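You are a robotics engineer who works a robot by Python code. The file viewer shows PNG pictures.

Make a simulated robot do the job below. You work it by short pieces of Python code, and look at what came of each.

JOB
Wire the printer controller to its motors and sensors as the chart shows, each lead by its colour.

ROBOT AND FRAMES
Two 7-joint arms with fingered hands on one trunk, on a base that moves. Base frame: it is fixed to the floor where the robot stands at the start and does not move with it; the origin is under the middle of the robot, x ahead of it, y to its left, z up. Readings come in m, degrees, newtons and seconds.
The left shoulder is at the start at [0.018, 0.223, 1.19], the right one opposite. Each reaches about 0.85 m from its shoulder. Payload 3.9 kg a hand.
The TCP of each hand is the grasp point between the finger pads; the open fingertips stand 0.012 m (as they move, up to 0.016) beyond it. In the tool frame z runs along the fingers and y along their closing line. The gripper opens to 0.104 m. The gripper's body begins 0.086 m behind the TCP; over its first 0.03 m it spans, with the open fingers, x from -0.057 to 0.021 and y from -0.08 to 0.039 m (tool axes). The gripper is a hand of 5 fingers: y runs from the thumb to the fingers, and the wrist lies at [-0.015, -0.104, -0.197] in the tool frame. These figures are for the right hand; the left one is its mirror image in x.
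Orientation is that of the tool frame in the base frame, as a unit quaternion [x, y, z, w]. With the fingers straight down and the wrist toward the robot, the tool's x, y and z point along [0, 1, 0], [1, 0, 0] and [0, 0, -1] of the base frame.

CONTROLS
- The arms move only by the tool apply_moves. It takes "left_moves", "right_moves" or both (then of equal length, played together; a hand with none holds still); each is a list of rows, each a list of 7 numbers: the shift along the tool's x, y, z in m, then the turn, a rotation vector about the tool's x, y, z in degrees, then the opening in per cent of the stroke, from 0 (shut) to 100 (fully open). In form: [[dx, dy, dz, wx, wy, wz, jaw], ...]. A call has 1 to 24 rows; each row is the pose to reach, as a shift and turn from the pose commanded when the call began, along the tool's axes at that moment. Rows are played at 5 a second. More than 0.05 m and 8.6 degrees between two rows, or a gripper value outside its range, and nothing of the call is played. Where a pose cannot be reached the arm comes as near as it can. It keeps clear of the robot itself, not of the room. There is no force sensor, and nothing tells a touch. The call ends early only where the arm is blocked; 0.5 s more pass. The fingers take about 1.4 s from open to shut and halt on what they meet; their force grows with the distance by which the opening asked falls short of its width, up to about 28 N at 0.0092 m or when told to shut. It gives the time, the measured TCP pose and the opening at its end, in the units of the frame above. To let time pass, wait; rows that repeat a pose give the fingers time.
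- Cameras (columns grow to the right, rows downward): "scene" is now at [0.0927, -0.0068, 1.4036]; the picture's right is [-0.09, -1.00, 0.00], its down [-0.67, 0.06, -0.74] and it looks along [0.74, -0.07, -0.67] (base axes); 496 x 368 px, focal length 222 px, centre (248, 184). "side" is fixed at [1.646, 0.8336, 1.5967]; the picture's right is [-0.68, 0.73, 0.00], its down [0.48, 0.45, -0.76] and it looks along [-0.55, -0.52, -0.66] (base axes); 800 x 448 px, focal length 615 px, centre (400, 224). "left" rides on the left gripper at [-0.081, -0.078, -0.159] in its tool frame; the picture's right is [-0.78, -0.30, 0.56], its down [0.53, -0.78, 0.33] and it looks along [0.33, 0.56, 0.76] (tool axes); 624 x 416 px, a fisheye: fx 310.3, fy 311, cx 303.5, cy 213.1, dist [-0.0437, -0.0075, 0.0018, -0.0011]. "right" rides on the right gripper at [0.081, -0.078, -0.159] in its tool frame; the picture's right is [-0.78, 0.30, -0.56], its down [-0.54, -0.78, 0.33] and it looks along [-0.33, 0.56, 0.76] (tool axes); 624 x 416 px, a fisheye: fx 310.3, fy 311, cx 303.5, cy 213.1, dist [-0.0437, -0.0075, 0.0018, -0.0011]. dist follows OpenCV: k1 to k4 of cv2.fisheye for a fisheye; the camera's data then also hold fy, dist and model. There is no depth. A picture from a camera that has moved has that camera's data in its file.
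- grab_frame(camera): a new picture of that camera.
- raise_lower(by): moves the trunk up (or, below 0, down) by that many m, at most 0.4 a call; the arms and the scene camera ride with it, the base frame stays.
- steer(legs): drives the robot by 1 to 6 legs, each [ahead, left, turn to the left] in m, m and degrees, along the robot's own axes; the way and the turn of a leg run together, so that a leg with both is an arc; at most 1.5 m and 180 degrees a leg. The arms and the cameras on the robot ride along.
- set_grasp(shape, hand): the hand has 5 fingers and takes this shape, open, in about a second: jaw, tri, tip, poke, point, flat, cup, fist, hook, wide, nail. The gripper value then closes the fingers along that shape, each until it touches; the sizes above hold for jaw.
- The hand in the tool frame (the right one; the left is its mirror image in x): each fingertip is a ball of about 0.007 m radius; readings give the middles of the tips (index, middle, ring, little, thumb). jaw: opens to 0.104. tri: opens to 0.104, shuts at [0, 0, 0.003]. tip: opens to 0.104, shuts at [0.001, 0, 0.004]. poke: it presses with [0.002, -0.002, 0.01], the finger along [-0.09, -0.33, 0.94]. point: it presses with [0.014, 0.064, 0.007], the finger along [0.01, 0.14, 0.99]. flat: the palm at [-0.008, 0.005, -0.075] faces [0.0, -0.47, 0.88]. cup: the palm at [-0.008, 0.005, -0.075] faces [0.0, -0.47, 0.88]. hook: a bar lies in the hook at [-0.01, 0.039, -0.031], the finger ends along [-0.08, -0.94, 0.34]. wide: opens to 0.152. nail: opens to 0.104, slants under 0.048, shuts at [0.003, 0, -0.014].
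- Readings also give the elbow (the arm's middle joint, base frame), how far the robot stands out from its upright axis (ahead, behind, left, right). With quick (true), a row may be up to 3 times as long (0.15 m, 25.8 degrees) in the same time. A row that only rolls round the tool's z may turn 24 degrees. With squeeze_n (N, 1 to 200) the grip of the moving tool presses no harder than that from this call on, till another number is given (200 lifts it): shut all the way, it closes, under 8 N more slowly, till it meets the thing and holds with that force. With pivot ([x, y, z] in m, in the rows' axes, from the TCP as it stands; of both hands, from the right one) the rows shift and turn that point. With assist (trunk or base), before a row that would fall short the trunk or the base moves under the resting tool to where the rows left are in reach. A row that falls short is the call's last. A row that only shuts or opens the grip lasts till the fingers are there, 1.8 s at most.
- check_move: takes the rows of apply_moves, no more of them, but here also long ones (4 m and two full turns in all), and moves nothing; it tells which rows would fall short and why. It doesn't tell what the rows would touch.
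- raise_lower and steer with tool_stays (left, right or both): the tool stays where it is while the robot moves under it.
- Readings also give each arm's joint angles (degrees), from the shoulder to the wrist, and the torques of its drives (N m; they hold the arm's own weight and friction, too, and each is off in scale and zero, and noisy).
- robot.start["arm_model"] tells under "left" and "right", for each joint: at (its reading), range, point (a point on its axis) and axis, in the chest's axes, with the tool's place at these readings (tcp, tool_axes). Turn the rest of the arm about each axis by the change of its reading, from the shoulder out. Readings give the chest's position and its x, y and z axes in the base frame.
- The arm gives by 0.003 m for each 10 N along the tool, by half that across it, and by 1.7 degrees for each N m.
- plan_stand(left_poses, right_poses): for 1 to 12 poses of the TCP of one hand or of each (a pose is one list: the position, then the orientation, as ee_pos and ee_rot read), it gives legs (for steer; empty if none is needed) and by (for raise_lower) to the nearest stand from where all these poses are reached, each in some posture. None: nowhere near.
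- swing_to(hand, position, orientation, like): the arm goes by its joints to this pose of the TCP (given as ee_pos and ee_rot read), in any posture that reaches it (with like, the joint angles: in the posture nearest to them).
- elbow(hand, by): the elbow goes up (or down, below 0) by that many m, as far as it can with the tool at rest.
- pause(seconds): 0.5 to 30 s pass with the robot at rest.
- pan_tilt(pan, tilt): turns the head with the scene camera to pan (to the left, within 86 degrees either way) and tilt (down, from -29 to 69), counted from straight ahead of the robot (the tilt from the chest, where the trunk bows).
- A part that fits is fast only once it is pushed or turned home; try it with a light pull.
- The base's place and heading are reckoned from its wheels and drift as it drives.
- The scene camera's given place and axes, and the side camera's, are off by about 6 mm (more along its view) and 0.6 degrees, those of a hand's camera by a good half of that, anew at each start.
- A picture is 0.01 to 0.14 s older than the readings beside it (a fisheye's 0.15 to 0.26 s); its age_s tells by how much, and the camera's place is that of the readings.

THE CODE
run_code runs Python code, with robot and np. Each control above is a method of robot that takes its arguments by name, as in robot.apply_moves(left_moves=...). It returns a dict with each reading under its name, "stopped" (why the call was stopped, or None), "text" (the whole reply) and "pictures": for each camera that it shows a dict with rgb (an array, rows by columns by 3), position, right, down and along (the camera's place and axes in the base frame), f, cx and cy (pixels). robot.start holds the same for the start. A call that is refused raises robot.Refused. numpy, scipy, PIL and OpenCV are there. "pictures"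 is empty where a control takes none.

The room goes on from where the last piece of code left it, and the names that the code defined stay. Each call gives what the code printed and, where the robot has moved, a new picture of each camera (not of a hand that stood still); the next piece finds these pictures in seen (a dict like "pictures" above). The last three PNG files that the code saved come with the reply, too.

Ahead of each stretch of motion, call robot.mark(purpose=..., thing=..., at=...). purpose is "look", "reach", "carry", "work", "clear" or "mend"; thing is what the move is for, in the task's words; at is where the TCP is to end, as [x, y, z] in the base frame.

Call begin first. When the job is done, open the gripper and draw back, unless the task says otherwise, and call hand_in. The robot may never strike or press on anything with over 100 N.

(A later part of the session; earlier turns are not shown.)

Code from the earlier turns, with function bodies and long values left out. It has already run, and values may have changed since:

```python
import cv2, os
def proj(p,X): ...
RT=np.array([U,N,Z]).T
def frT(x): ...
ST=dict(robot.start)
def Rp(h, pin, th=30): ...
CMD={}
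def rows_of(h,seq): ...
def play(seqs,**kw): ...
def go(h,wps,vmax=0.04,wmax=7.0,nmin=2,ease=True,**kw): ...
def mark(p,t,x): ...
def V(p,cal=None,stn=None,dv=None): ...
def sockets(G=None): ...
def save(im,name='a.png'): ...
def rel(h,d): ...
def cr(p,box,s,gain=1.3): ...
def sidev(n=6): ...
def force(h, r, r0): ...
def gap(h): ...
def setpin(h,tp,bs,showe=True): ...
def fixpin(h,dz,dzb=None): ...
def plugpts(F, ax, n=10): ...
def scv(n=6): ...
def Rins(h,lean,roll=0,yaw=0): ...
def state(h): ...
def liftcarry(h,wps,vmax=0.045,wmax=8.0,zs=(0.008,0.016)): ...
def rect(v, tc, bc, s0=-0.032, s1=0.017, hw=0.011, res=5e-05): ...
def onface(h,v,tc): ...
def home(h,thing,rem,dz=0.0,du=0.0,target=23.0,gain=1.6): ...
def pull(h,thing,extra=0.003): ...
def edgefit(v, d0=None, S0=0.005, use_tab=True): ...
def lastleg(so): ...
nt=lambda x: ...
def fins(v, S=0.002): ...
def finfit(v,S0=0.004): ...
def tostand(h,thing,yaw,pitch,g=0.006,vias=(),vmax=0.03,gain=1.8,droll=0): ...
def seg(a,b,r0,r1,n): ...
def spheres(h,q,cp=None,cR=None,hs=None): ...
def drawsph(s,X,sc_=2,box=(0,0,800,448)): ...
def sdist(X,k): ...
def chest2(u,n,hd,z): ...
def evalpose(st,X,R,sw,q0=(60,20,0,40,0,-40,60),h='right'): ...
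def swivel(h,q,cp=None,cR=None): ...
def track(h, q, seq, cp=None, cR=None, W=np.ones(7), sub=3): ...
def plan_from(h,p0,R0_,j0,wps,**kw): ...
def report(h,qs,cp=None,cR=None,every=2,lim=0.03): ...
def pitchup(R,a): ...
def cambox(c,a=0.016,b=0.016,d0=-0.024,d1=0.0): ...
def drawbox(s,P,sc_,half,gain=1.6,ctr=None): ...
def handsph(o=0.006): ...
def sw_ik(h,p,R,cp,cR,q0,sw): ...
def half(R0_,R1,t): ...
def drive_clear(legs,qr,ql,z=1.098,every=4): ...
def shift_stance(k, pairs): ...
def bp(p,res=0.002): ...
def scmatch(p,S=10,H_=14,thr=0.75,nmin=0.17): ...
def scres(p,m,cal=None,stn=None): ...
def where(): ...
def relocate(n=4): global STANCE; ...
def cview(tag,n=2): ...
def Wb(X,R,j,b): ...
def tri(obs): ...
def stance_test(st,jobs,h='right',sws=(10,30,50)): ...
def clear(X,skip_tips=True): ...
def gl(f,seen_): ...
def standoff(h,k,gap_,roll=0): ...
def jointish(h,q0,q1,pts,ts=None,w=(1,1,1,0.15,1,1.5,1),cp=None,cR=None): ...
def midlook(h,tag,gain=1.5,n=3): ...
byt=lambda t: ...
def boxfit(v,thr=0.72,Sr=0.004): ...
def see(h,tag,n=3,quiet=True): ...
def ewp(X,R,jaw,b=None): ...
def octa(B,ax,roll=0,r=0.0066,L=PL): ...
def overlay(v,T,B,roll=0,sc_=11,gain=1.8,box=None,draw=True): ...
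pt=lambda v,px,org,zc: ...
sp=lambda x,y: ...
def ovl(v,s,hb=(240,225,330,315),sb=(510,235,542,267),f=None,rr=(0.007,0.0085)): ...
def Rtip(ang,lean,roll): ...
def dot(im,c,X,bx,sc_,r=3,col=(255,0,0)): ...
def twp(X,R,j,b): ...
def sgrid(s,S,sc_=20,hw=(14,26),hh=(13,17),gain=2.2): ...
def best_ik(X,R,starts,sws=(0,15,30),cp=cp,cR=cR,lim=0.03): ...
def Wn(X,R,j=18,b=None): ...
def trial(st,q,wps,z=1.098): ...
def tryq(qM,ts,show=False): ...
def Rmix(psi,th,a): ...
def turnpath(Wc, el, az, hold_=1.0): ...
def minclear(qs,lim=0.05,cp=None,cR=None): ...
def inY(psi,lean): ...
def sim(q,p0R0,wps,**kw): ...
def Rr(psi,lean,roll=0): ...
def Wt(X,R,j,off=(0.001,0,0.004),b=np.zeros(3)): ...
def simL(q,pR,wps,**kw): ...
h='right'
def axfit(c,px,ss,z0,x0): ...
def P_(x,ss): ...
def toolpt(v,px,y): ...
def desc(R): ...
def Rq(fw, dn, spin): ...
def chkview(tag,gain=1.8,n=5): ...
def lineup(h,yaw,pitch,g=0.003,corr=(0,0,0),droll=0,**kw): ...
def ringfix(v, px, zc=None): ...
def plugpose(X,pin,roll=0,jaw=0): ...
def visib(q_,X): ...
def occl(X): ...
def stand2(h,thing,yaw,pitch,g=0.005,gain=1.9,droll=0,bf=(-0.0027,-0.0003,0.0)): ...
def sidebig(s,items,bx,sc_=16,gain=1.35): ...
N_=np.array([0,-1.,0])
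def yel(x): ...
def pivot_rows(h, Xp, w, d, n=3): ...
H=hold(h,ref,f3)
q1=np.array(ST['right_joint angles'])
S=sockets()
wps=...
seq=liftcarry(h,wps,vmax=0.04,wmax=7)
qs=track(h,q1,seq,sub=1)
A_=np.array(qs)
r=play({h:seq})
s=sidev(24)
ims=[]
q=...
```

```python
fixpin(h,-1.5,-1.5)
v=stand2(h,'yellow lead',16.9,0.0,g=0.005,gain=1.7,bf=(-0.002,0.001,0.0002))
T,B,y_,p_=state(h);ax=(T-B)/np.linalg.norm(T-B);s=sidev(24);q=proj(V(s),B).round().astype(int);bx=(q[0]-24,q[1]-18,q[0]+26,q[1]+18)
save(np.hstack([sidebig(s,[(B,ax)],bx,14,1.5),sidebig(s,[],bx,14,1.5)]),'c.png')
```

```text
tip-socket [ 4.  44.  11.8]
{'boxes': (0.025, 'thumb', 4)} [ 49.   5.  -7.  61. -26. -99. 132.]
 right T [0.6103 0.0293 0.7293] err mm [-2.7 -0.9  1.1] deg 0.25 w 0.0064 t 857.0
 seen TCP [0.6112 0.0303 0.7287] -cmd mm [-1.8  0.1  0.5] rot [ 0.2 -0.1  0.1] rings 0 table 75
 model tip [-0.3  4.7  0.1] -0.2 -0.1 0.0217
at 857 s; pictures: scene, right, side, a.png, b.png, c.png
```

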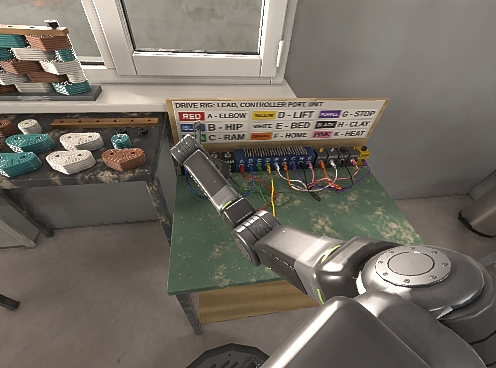

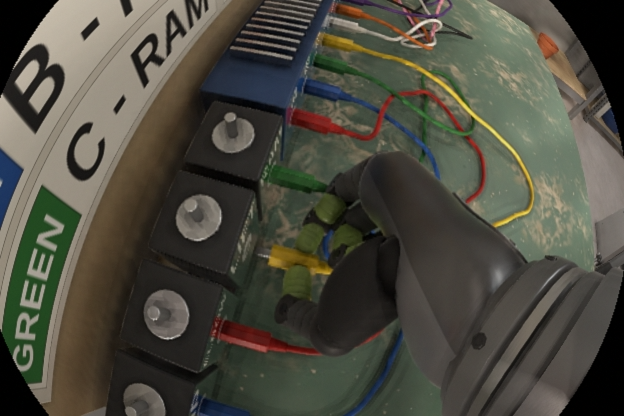

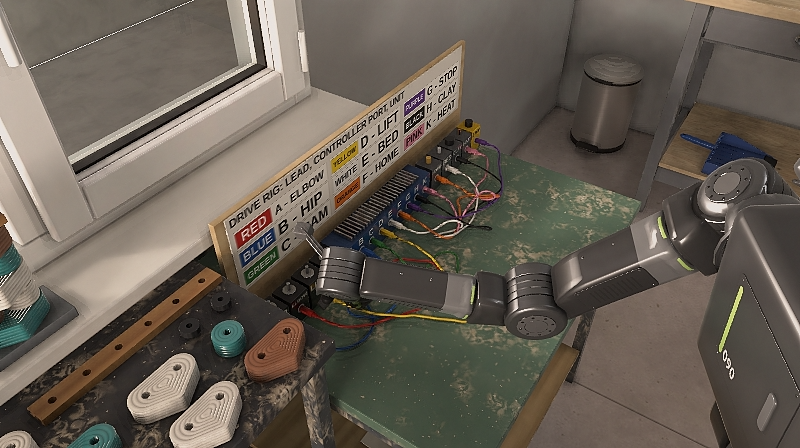

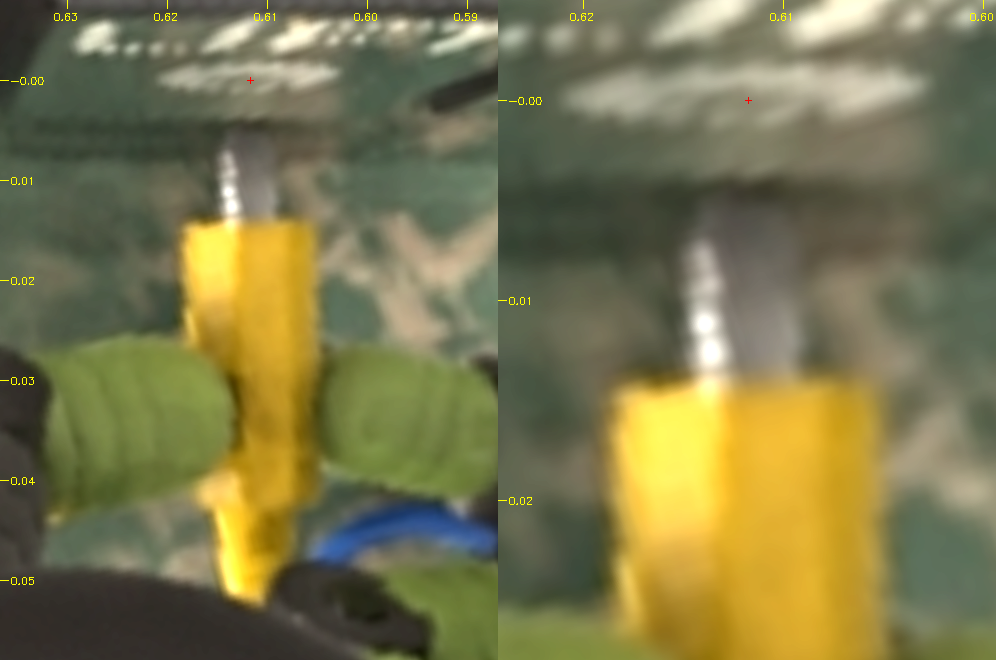

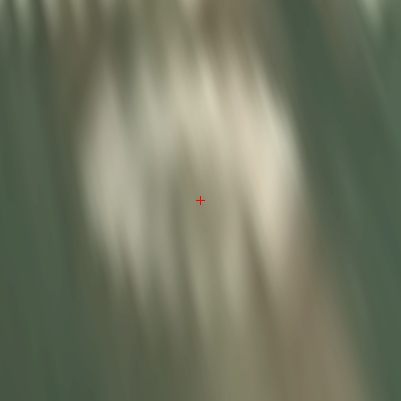

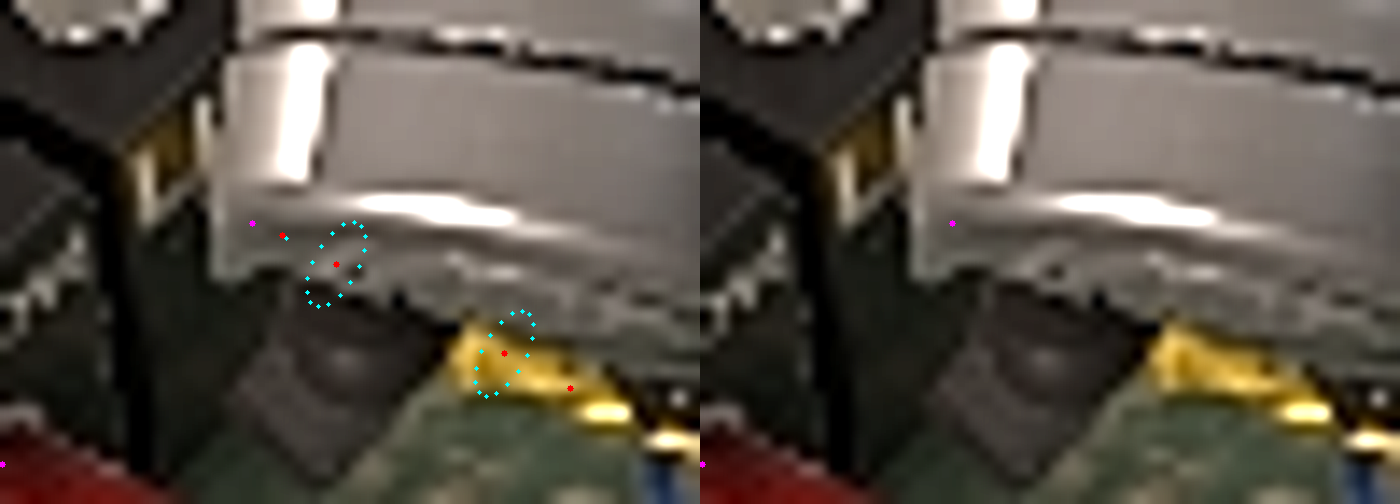

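```python
H['r0']=dict(ST);R=CMD[h][1];mark('work','plug yellow lead into LIFT',rel(h,[0.0004,-0.0085,0]))
r=play({h:[(rel(h,[0.0004,-d,0.0]),R,0) for d in(0.0035,0.0065,0.0085)]});H['F']=force(h,r,H['r0']);print(H['F'],gap(h),ST['right_fingertips'][0],ST['right_fingertips'][4])
v=chkview('in',gain=1.7)
s=sidev(16);save(np.hstack([sidebig(s,[(S['LIFT']+[0,0.0065,0],N_)],bx,14,1.5),sidebig(s,[],bx,14,1.5)]),'c.png')
```

```text
right T [0.611  0.0221 0.729 ] err mm [-2.4  0.4  0.8] deg 0.25 w 0.0066 t 858.1
[ 0.5 -3.2  0.2] 0.0232 [0.0029, 0.01, -0.013] [0.002, -0.0131, -0.0143]
 seen TCP [0.6109 0.0226 0.7285] -cmd mm [-2.4  0.9  0.3] rot [ 0.2 -0.1  0.1] rings 0 table 88
 model tip [-0.6 -3.  -0.1] -0.2 -0.0 0.0232
at 858 s; pictures: scene, right, side, a.png, c.png
```

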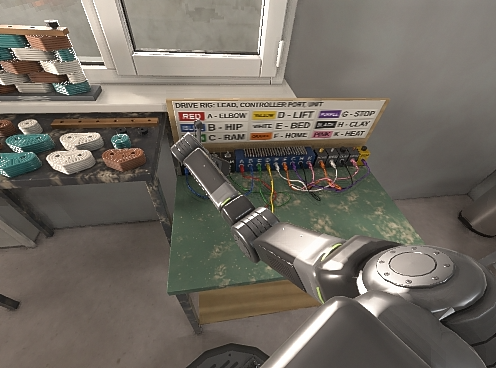

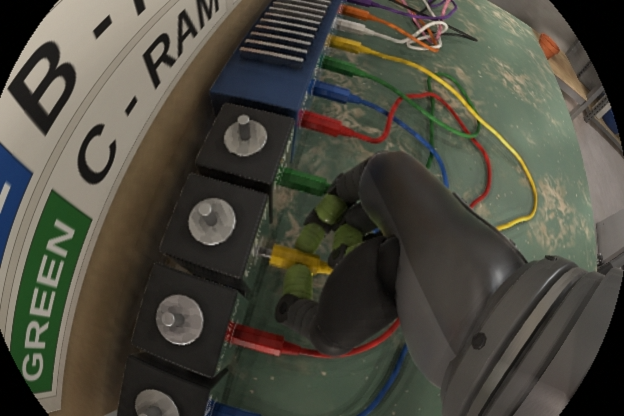

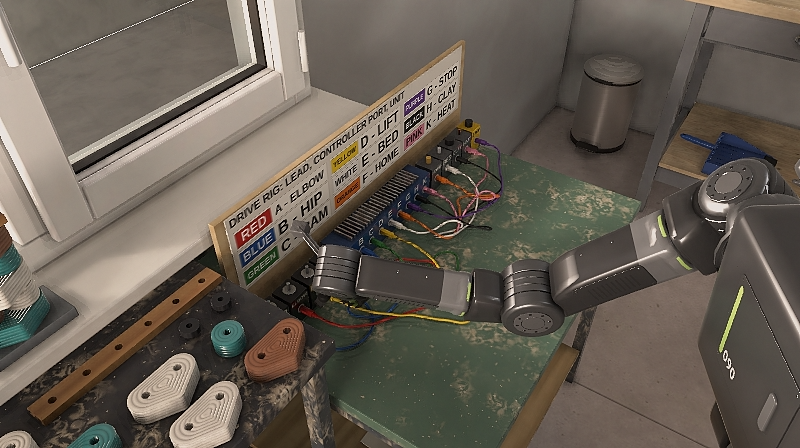

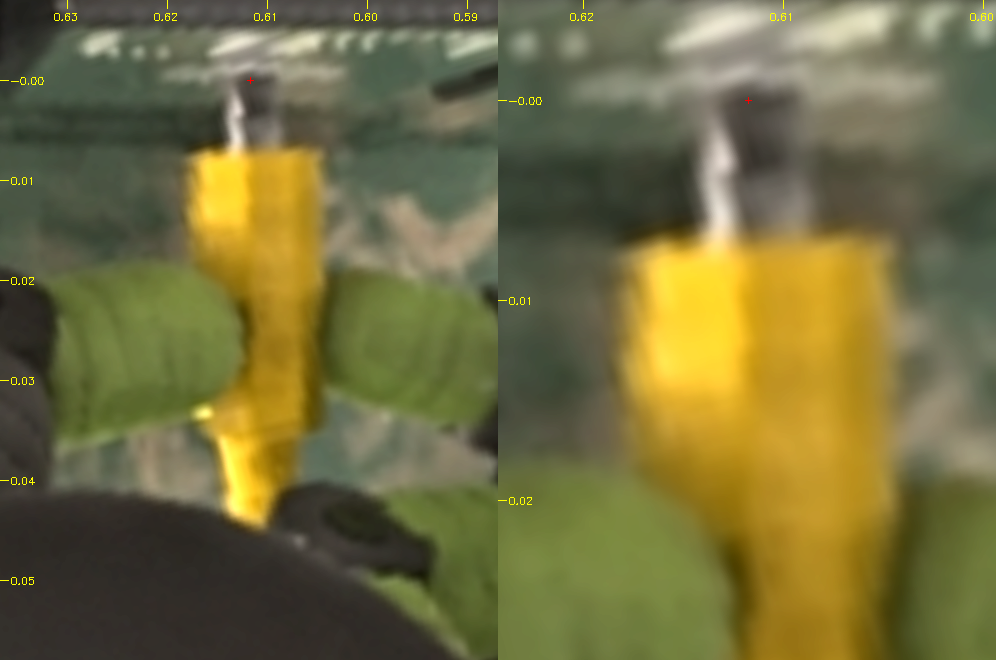

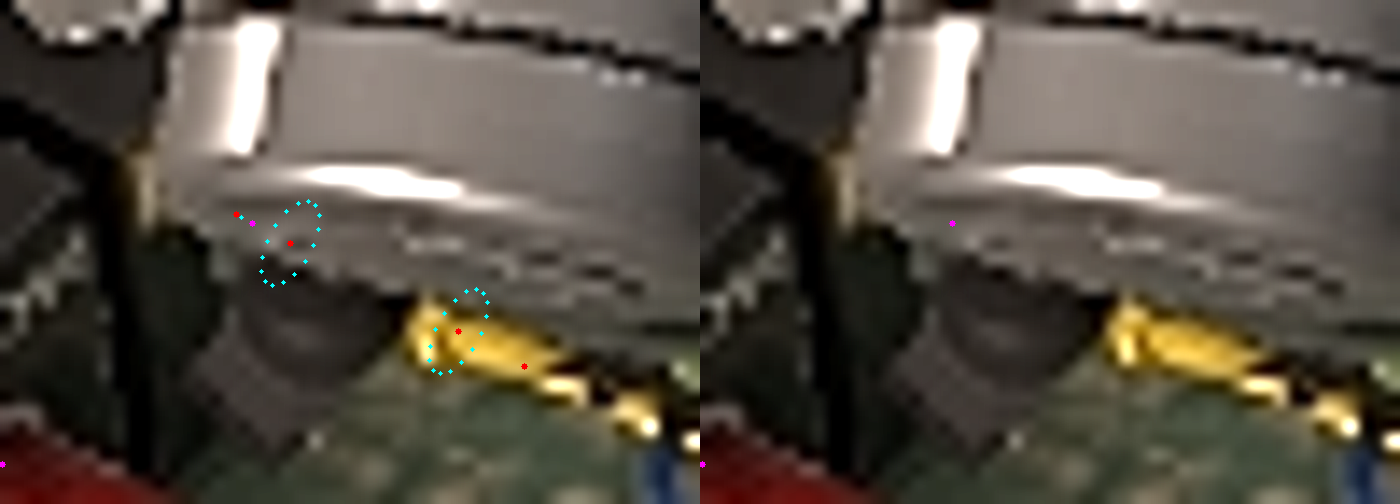

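```python
im=home(h,'yellow lead',0.007,dz=0.0,du=0.0015,gain=1.7);print(ST['right_fingertips'][0],ST['right_fingertips'][4]);save(im,'a.png')
```

```text
right T [0.6116 0.0133 0.7278] err mm [-3.3  5.7 -0.4] deg 0.36 w 0.0058 t 859.3
 force [  1.6 -14.9   0.5] gap 0.0226
 right T [0.6122 0.0111 0.7282] err mm [-2.7  9.2 -0. ] deg 0.36 w 0.0059 t 859.9
 force [  1.1 -25.   -2. ] gap 0.0214
 seen TCP [0.6124 0.0113 0.7284] -cmd mm [-2.5  9.5  0.1] rot [ 0.3  0.1 -0.2] rings 0 table 81
[0.0029, 0.01, -0.013] [-0.0004, -0.0109, -0.0161]
at 860 s; pictures: scene, right, side, a.png
```

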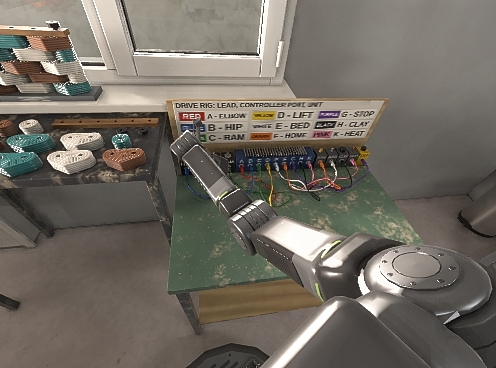

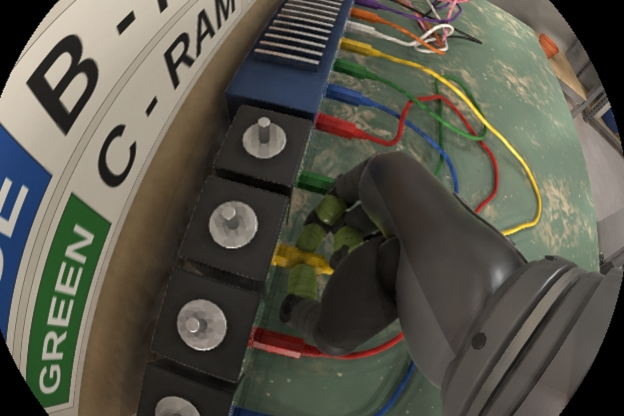

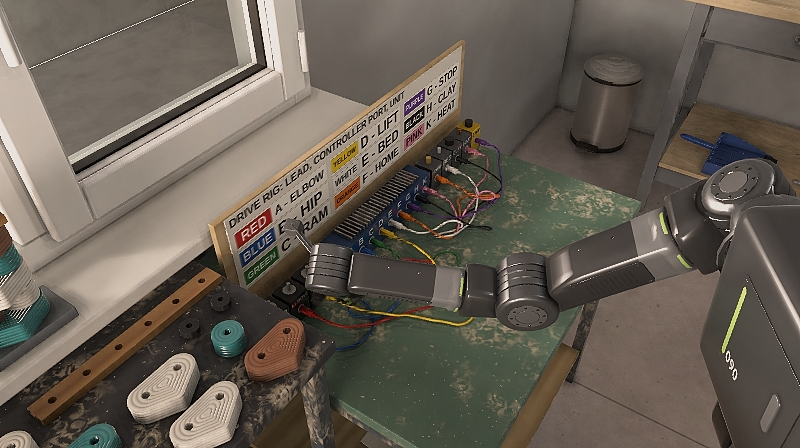

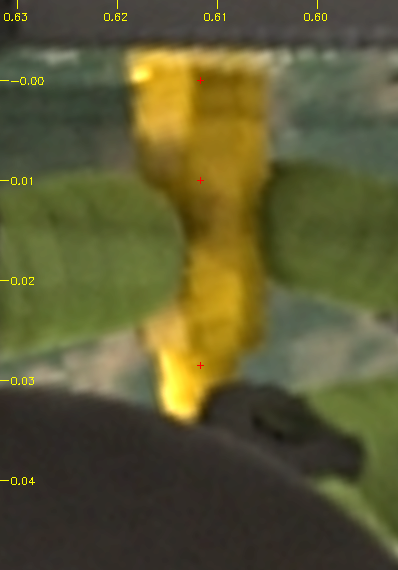

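```python
im=pull(h,'yellow lead',extra=0.0035);save(im,'a.png')
```

```text
right T [0.6127 0.0128 0.7282] err mm [-2.2 -3.9 -0.4] deg 0.3 w 0.0049 t 861.0
 pull force [-0.1  6.1  3.5] gap 0.0202
 seen TCP [0.6122 0.013  0.7283] -cmd mm [-2.7 -3.7 -0.3] rot [-0.2  0.1  0.1] rings 0 table 82
at 861 s; pictures: scene, left, side, a.png
```

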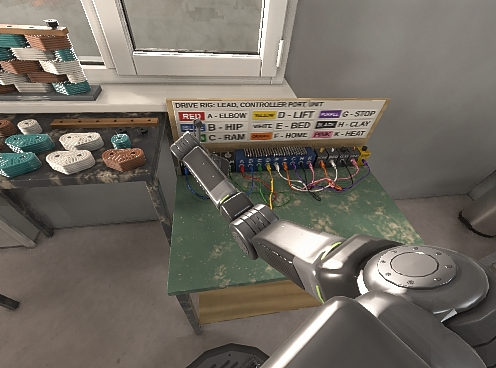

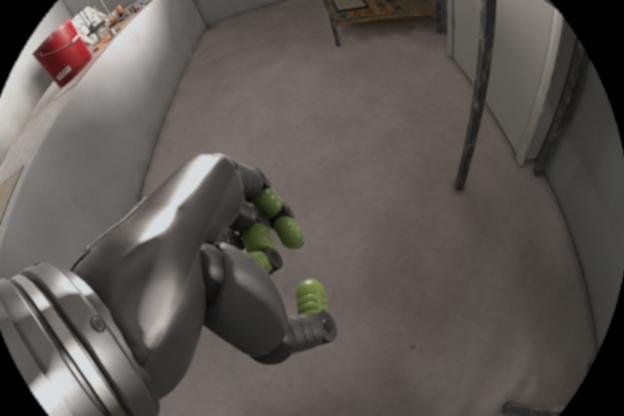

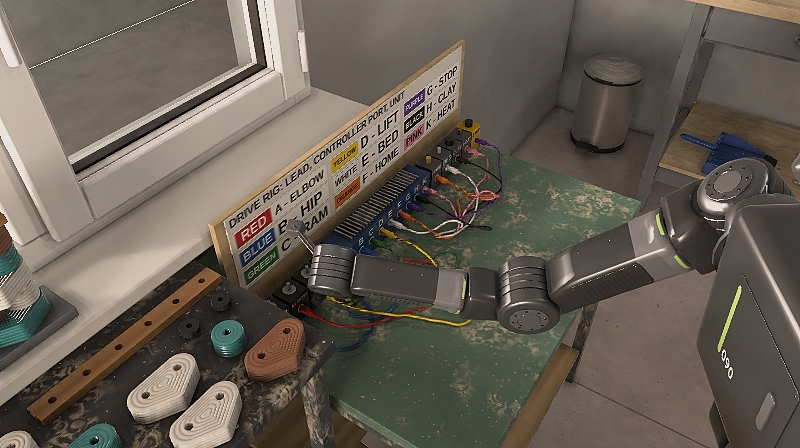

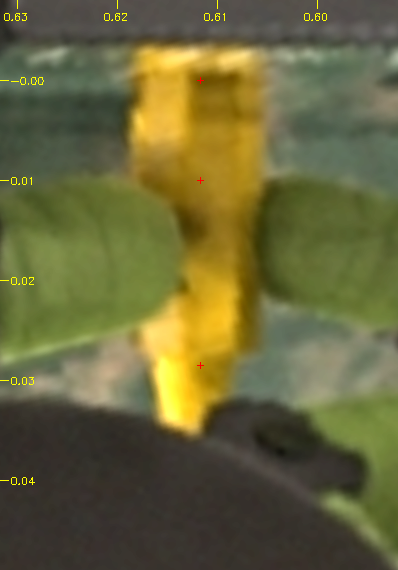

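```python
q0=np.array(ST['right_joint angles']);R=CMD[h][1];pr=rel(h,[-0.001,-0.0025,0])
w0=(pr+RT@np.array([0,0.011,0.028]),R,17)
w1=(frT(np.array([0.595,0.085,0.80])),Rins(h,28,-7,18),35);w2=(frT(np.array([0.46,0.21,0.815])),Rp(h,-12,28),80);w3=(frT(np.array([0.37,0.29,0.815])),Rp(h,14,28),100)
s_,qs=sim(q0,(pr,R),[w0,w1,w2,w3],vmax=0.045,wmax=8);A_=np.array(qs);print(A_.min(0).round(),A_.max(0).round())
print({k:visib(qs[-1],X+[0,0.015,0])[0] for k,X in S.items()})
```

```text
rows 17 sw [8, 15, 24, 37, 55, 68] 69 {'boxes': (0.006, 'thumb', 0)} q4max 132.0 q6 -108.0 -58.0 end [-46.  39.  56. 126.  83. -60.  11.]
[ -46.    5.  -11.   60.  -27. -108.   11.] [ 51.  42.  56. 132.  83. -58. 130.]
{'STOP': np.float64(0.102), 'HEAT': np.float64(0.103), 'CLAY': np.float64(0.106), 'BED': np.float64(0.112), 'HOME': np.float64(0.118), 'K': np.float64(0.129), 'H': np.float64(0.14), 'G': np.float64(0.153), 'F': np.float64(0.168), 'E': np.float64(0.185), 'D': np.float64(0.204), 'C': np.float64(0.224), 'B': np.float64(0.245), 'A': np.float64(0.268), 'RAM': np.float64(0.303), 'LIFT': np.float64(0.34), 'ELBOW': np.float64(0.379), 'HIP': np.float64(0.42)}
at 861 s; pictures: none, as the robot has not moved
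```

```python
mark('clear','yellow lead',w3[0]);r=play({h:[(pr,R,16)]});print(gap(h))
r=go(h,[w0,w1,w2,w3],vmax=0.045,wmax=8);print(ST['right_joint angles'],ST['right_gripper_width'])
fin=see(h,'final',12);s=sidev(24)
cs=V(s);ims=[]
def strip(keys,sc_):
    P=np.array([proj(cs,S[k]+[0,t,0]) for k in keys for t in(0,0.045)]);bx=(int(P[:,0].min())-12,int(P[:,1].min())-14,int(P[:,0].max())+6,int(P[:,1].max())+8)
    return sidebig(s,[(S[k]+[0,-0.0005,0],N_) for k in keys],bx,sc_,1.55)
save(strip(['HIP','ELBOW','LIFT','RAM','A','B'],9),'a.png');save(strip(['C','D','E','F','G','H','K'],11),'b.png');save(strip(['HOME','BED','CLAY','HEAT','STOP'],12),'c.png')
```

```text
right T [0.6126 0.0126 0.7287] err mm [-1.3 -1.6  0.1] deg 0.26 w 0.0114 t 861.9
0.028
 right T [0.3686 0.2912 0.8149] err mm [-1.4  1.2 -0.1] deg 0.2 w 0.103 t 866.6
[-43.2, 38.3, 55.3, 125.2, 82.5, -62.0, 11.2] 0.103
 seen TCP [0.3674 0.2886 0.816 ] -cmd mm [-2.6 -1.4  1. ] rot [-0.1 -0.1 -0.1] rings 0 table 241
at 867 s; pictures: scene, right, side, a.png, b.png, c.png
```

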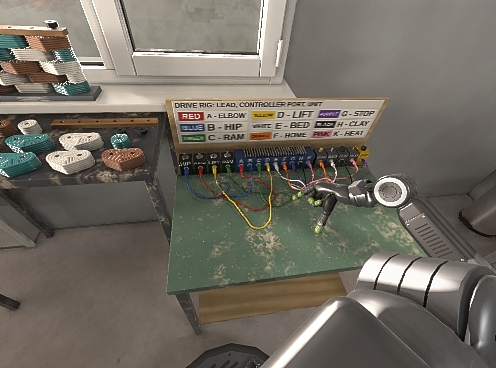

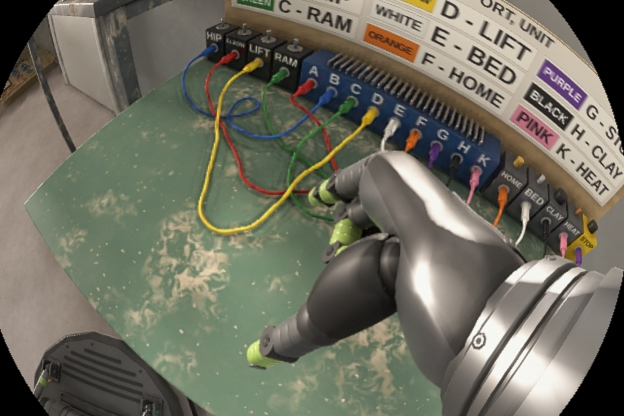

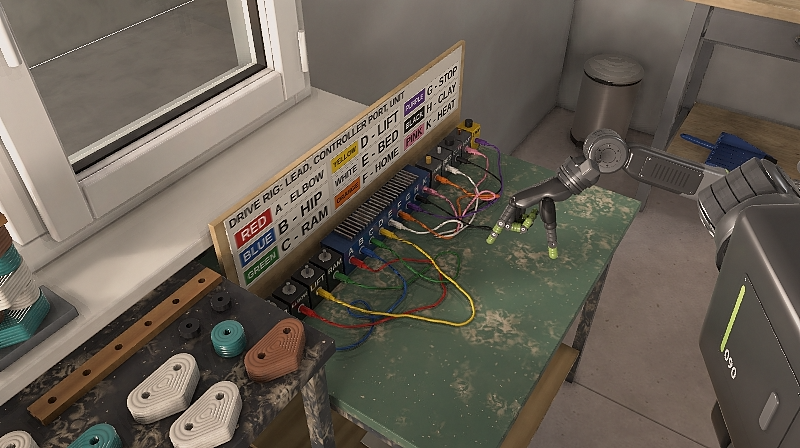

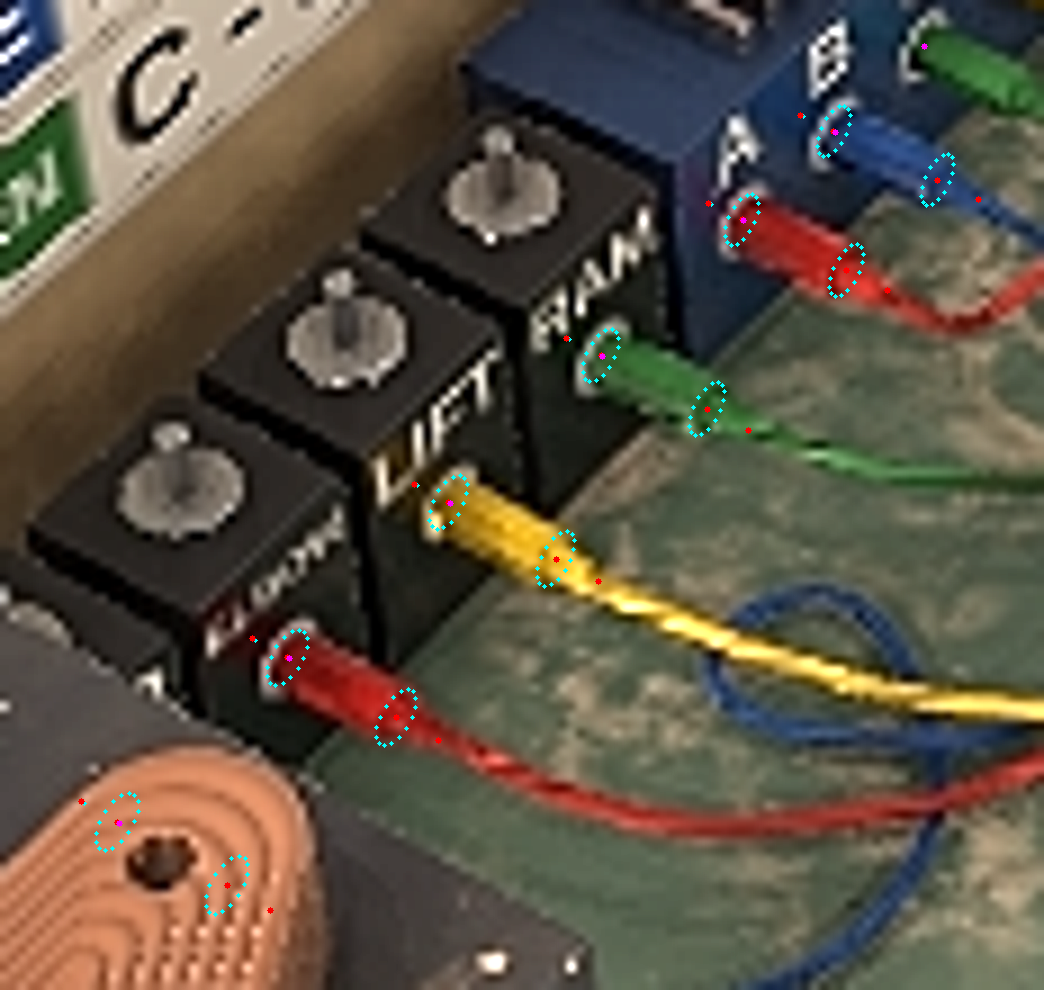

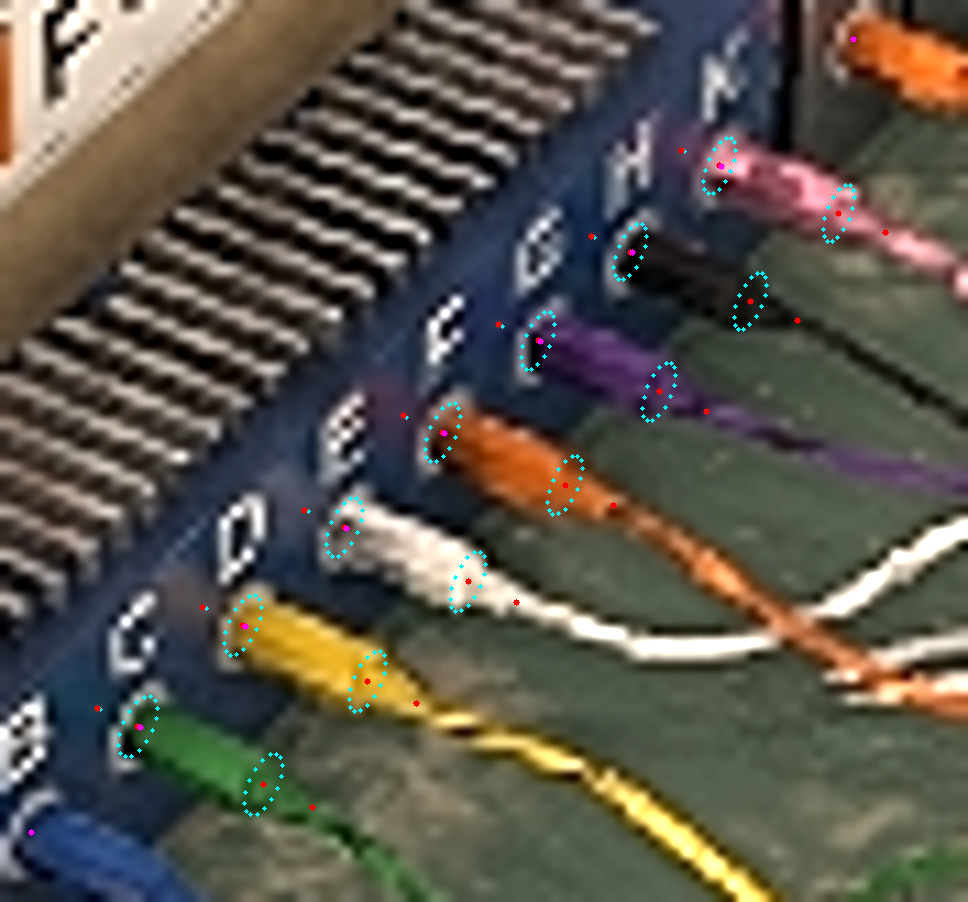

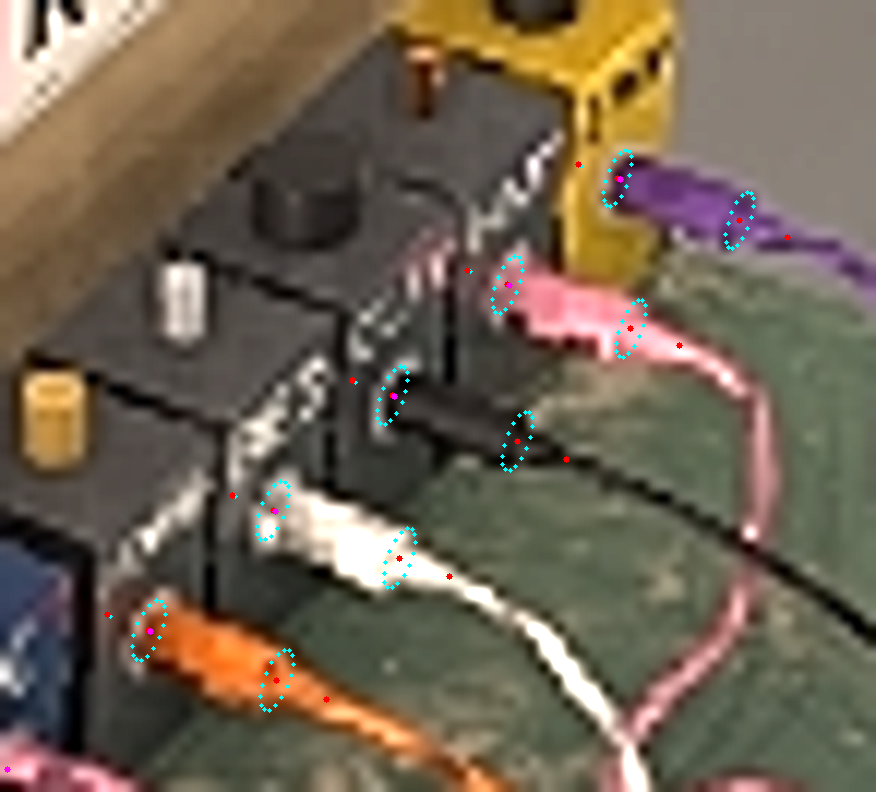

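```python
cf=V(fin);q=proj(cf,S['ELBOW']).round().astype(int);bx=(q[0]-45,q[1]-32,q[0]+65,q[1]+40)
def handbig(v,keys,bx,sc_,gain=1.5):
    c=V(v);im=cr(v,bx,sc_,gain).copy()
    for k in keys:
        for X in plugpts(S[k]+[0,-0.0005,0],N_,16):
            q=(proj(c,X)+.5-bx[:2])*sc_;cv2.circle(im,(int(q[0]),int(q[1])),1,(0,255,255),-1)
    return im
save(handbig(fin,['HIP','ELBOW','LIFT','RAM'],bx,9),'a.png')
s0=robot.start['pictures']['side']['rgb']
save(np.vstack([s0,s['rgb']]),'b.png')
sc=scv(16);save(cr(sc,(160,90,400,240),5,1.1),'c.png')
print(ST['left_gripper_width'],ST['left_ee_pos'])
```

```text
0.0223 [1.5971, 0.7468, 0.8362]
at 867 s; pictures: a.png, b.png, c.png
```

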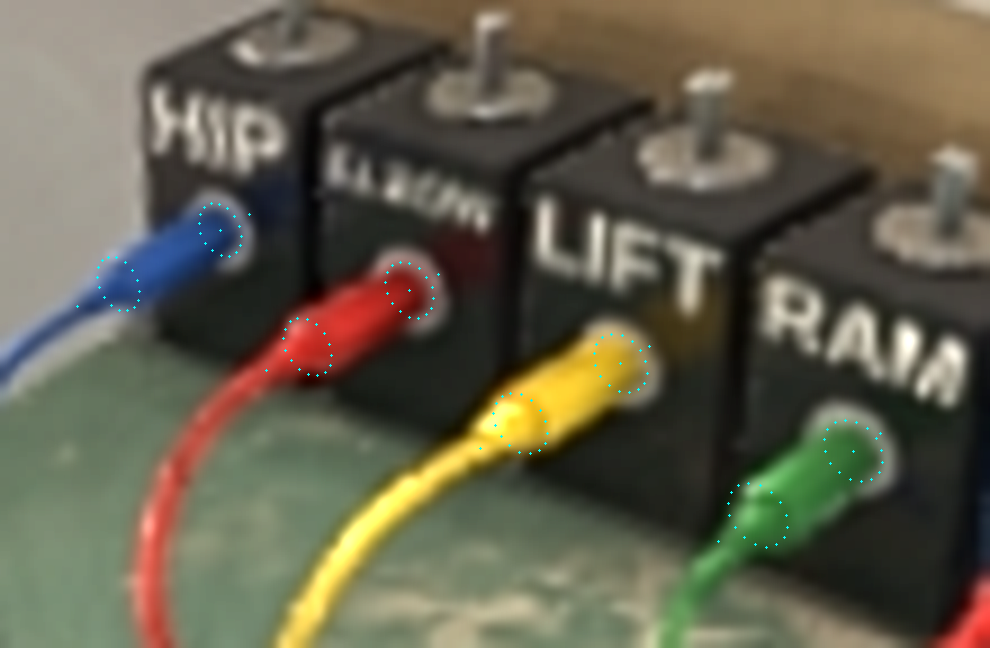

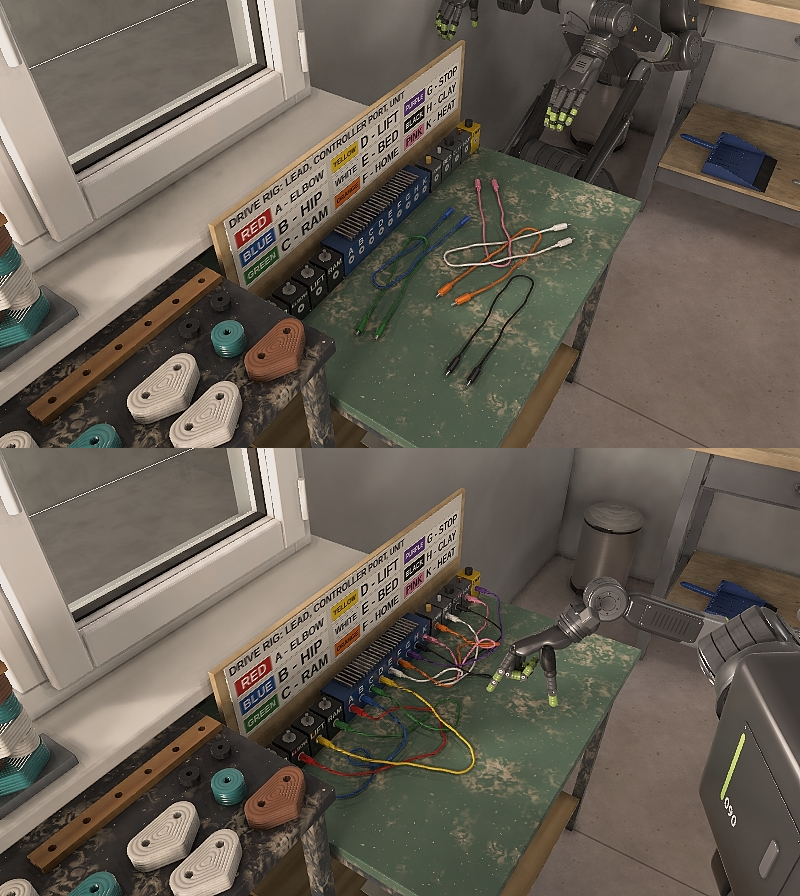

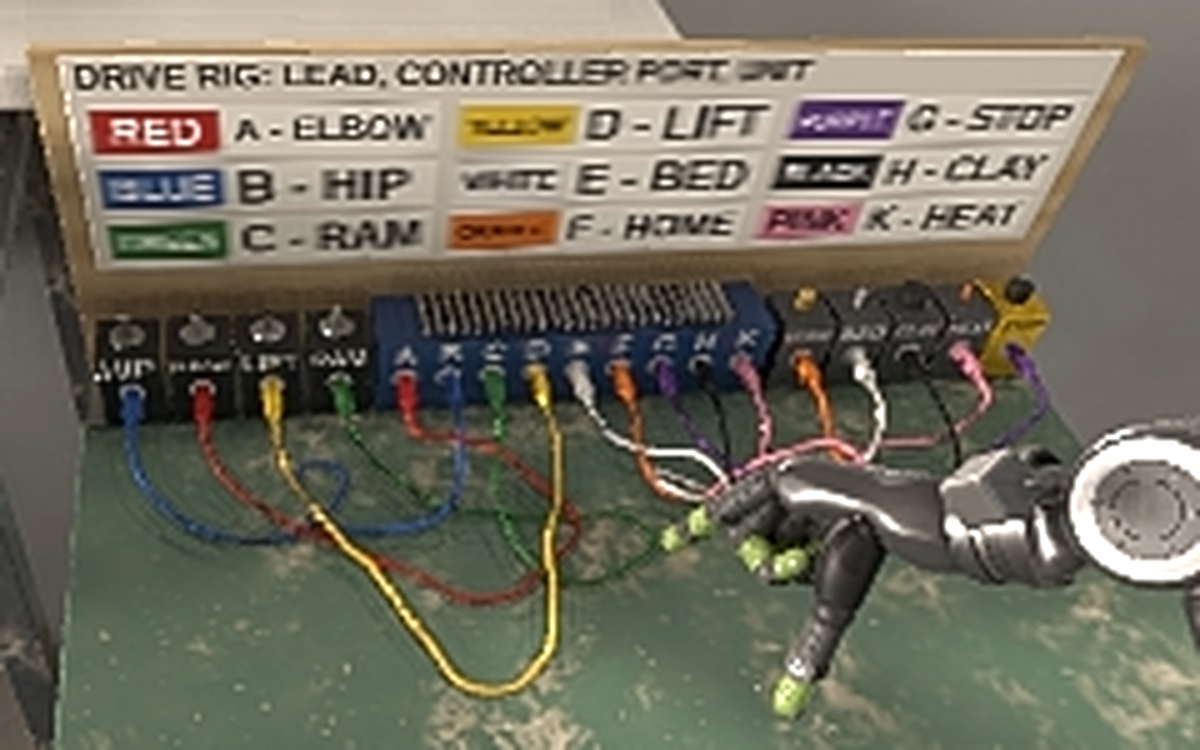

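```python
robot.mark(purpose='clear',thing='empty left hand',at=list(ST['left_ee_pos']))
r=robot.apply_moves(left_moves=[[0,0,0,0,0,0,100]]);print(r['stopped'],r['left_gripper_width'],r['right_gripper_width'],r['right_ee_pos'])
```

```text
None 0.0919 0.103 [0.9094, 0.3922, 0.8149]
at 873 s; pictures: scene, left, side
```

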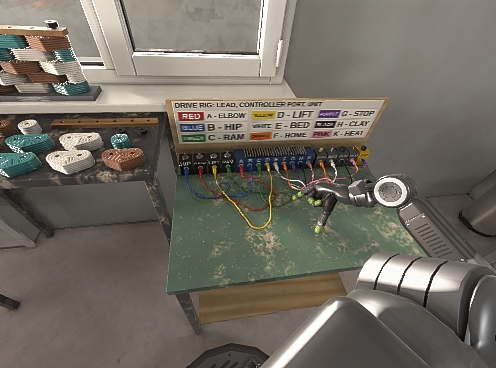

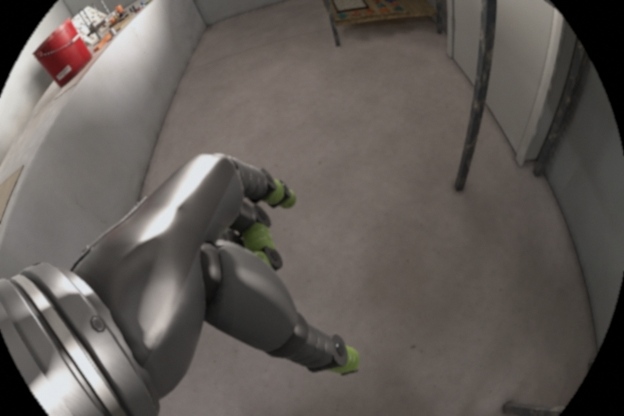

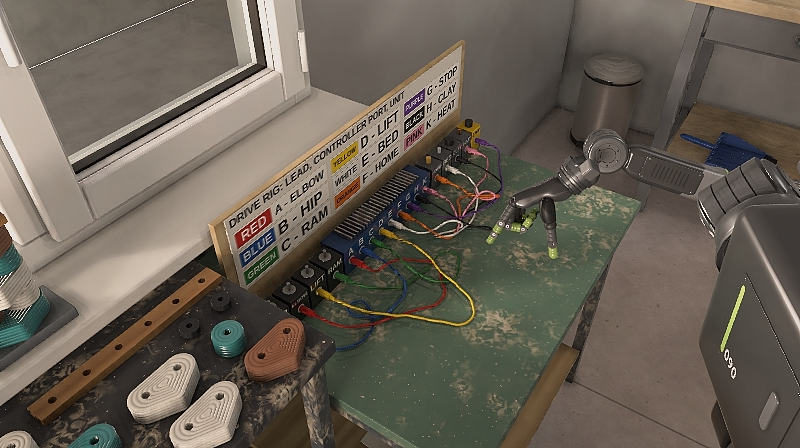

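Request:
hand_in()

```text
Handed in.
```

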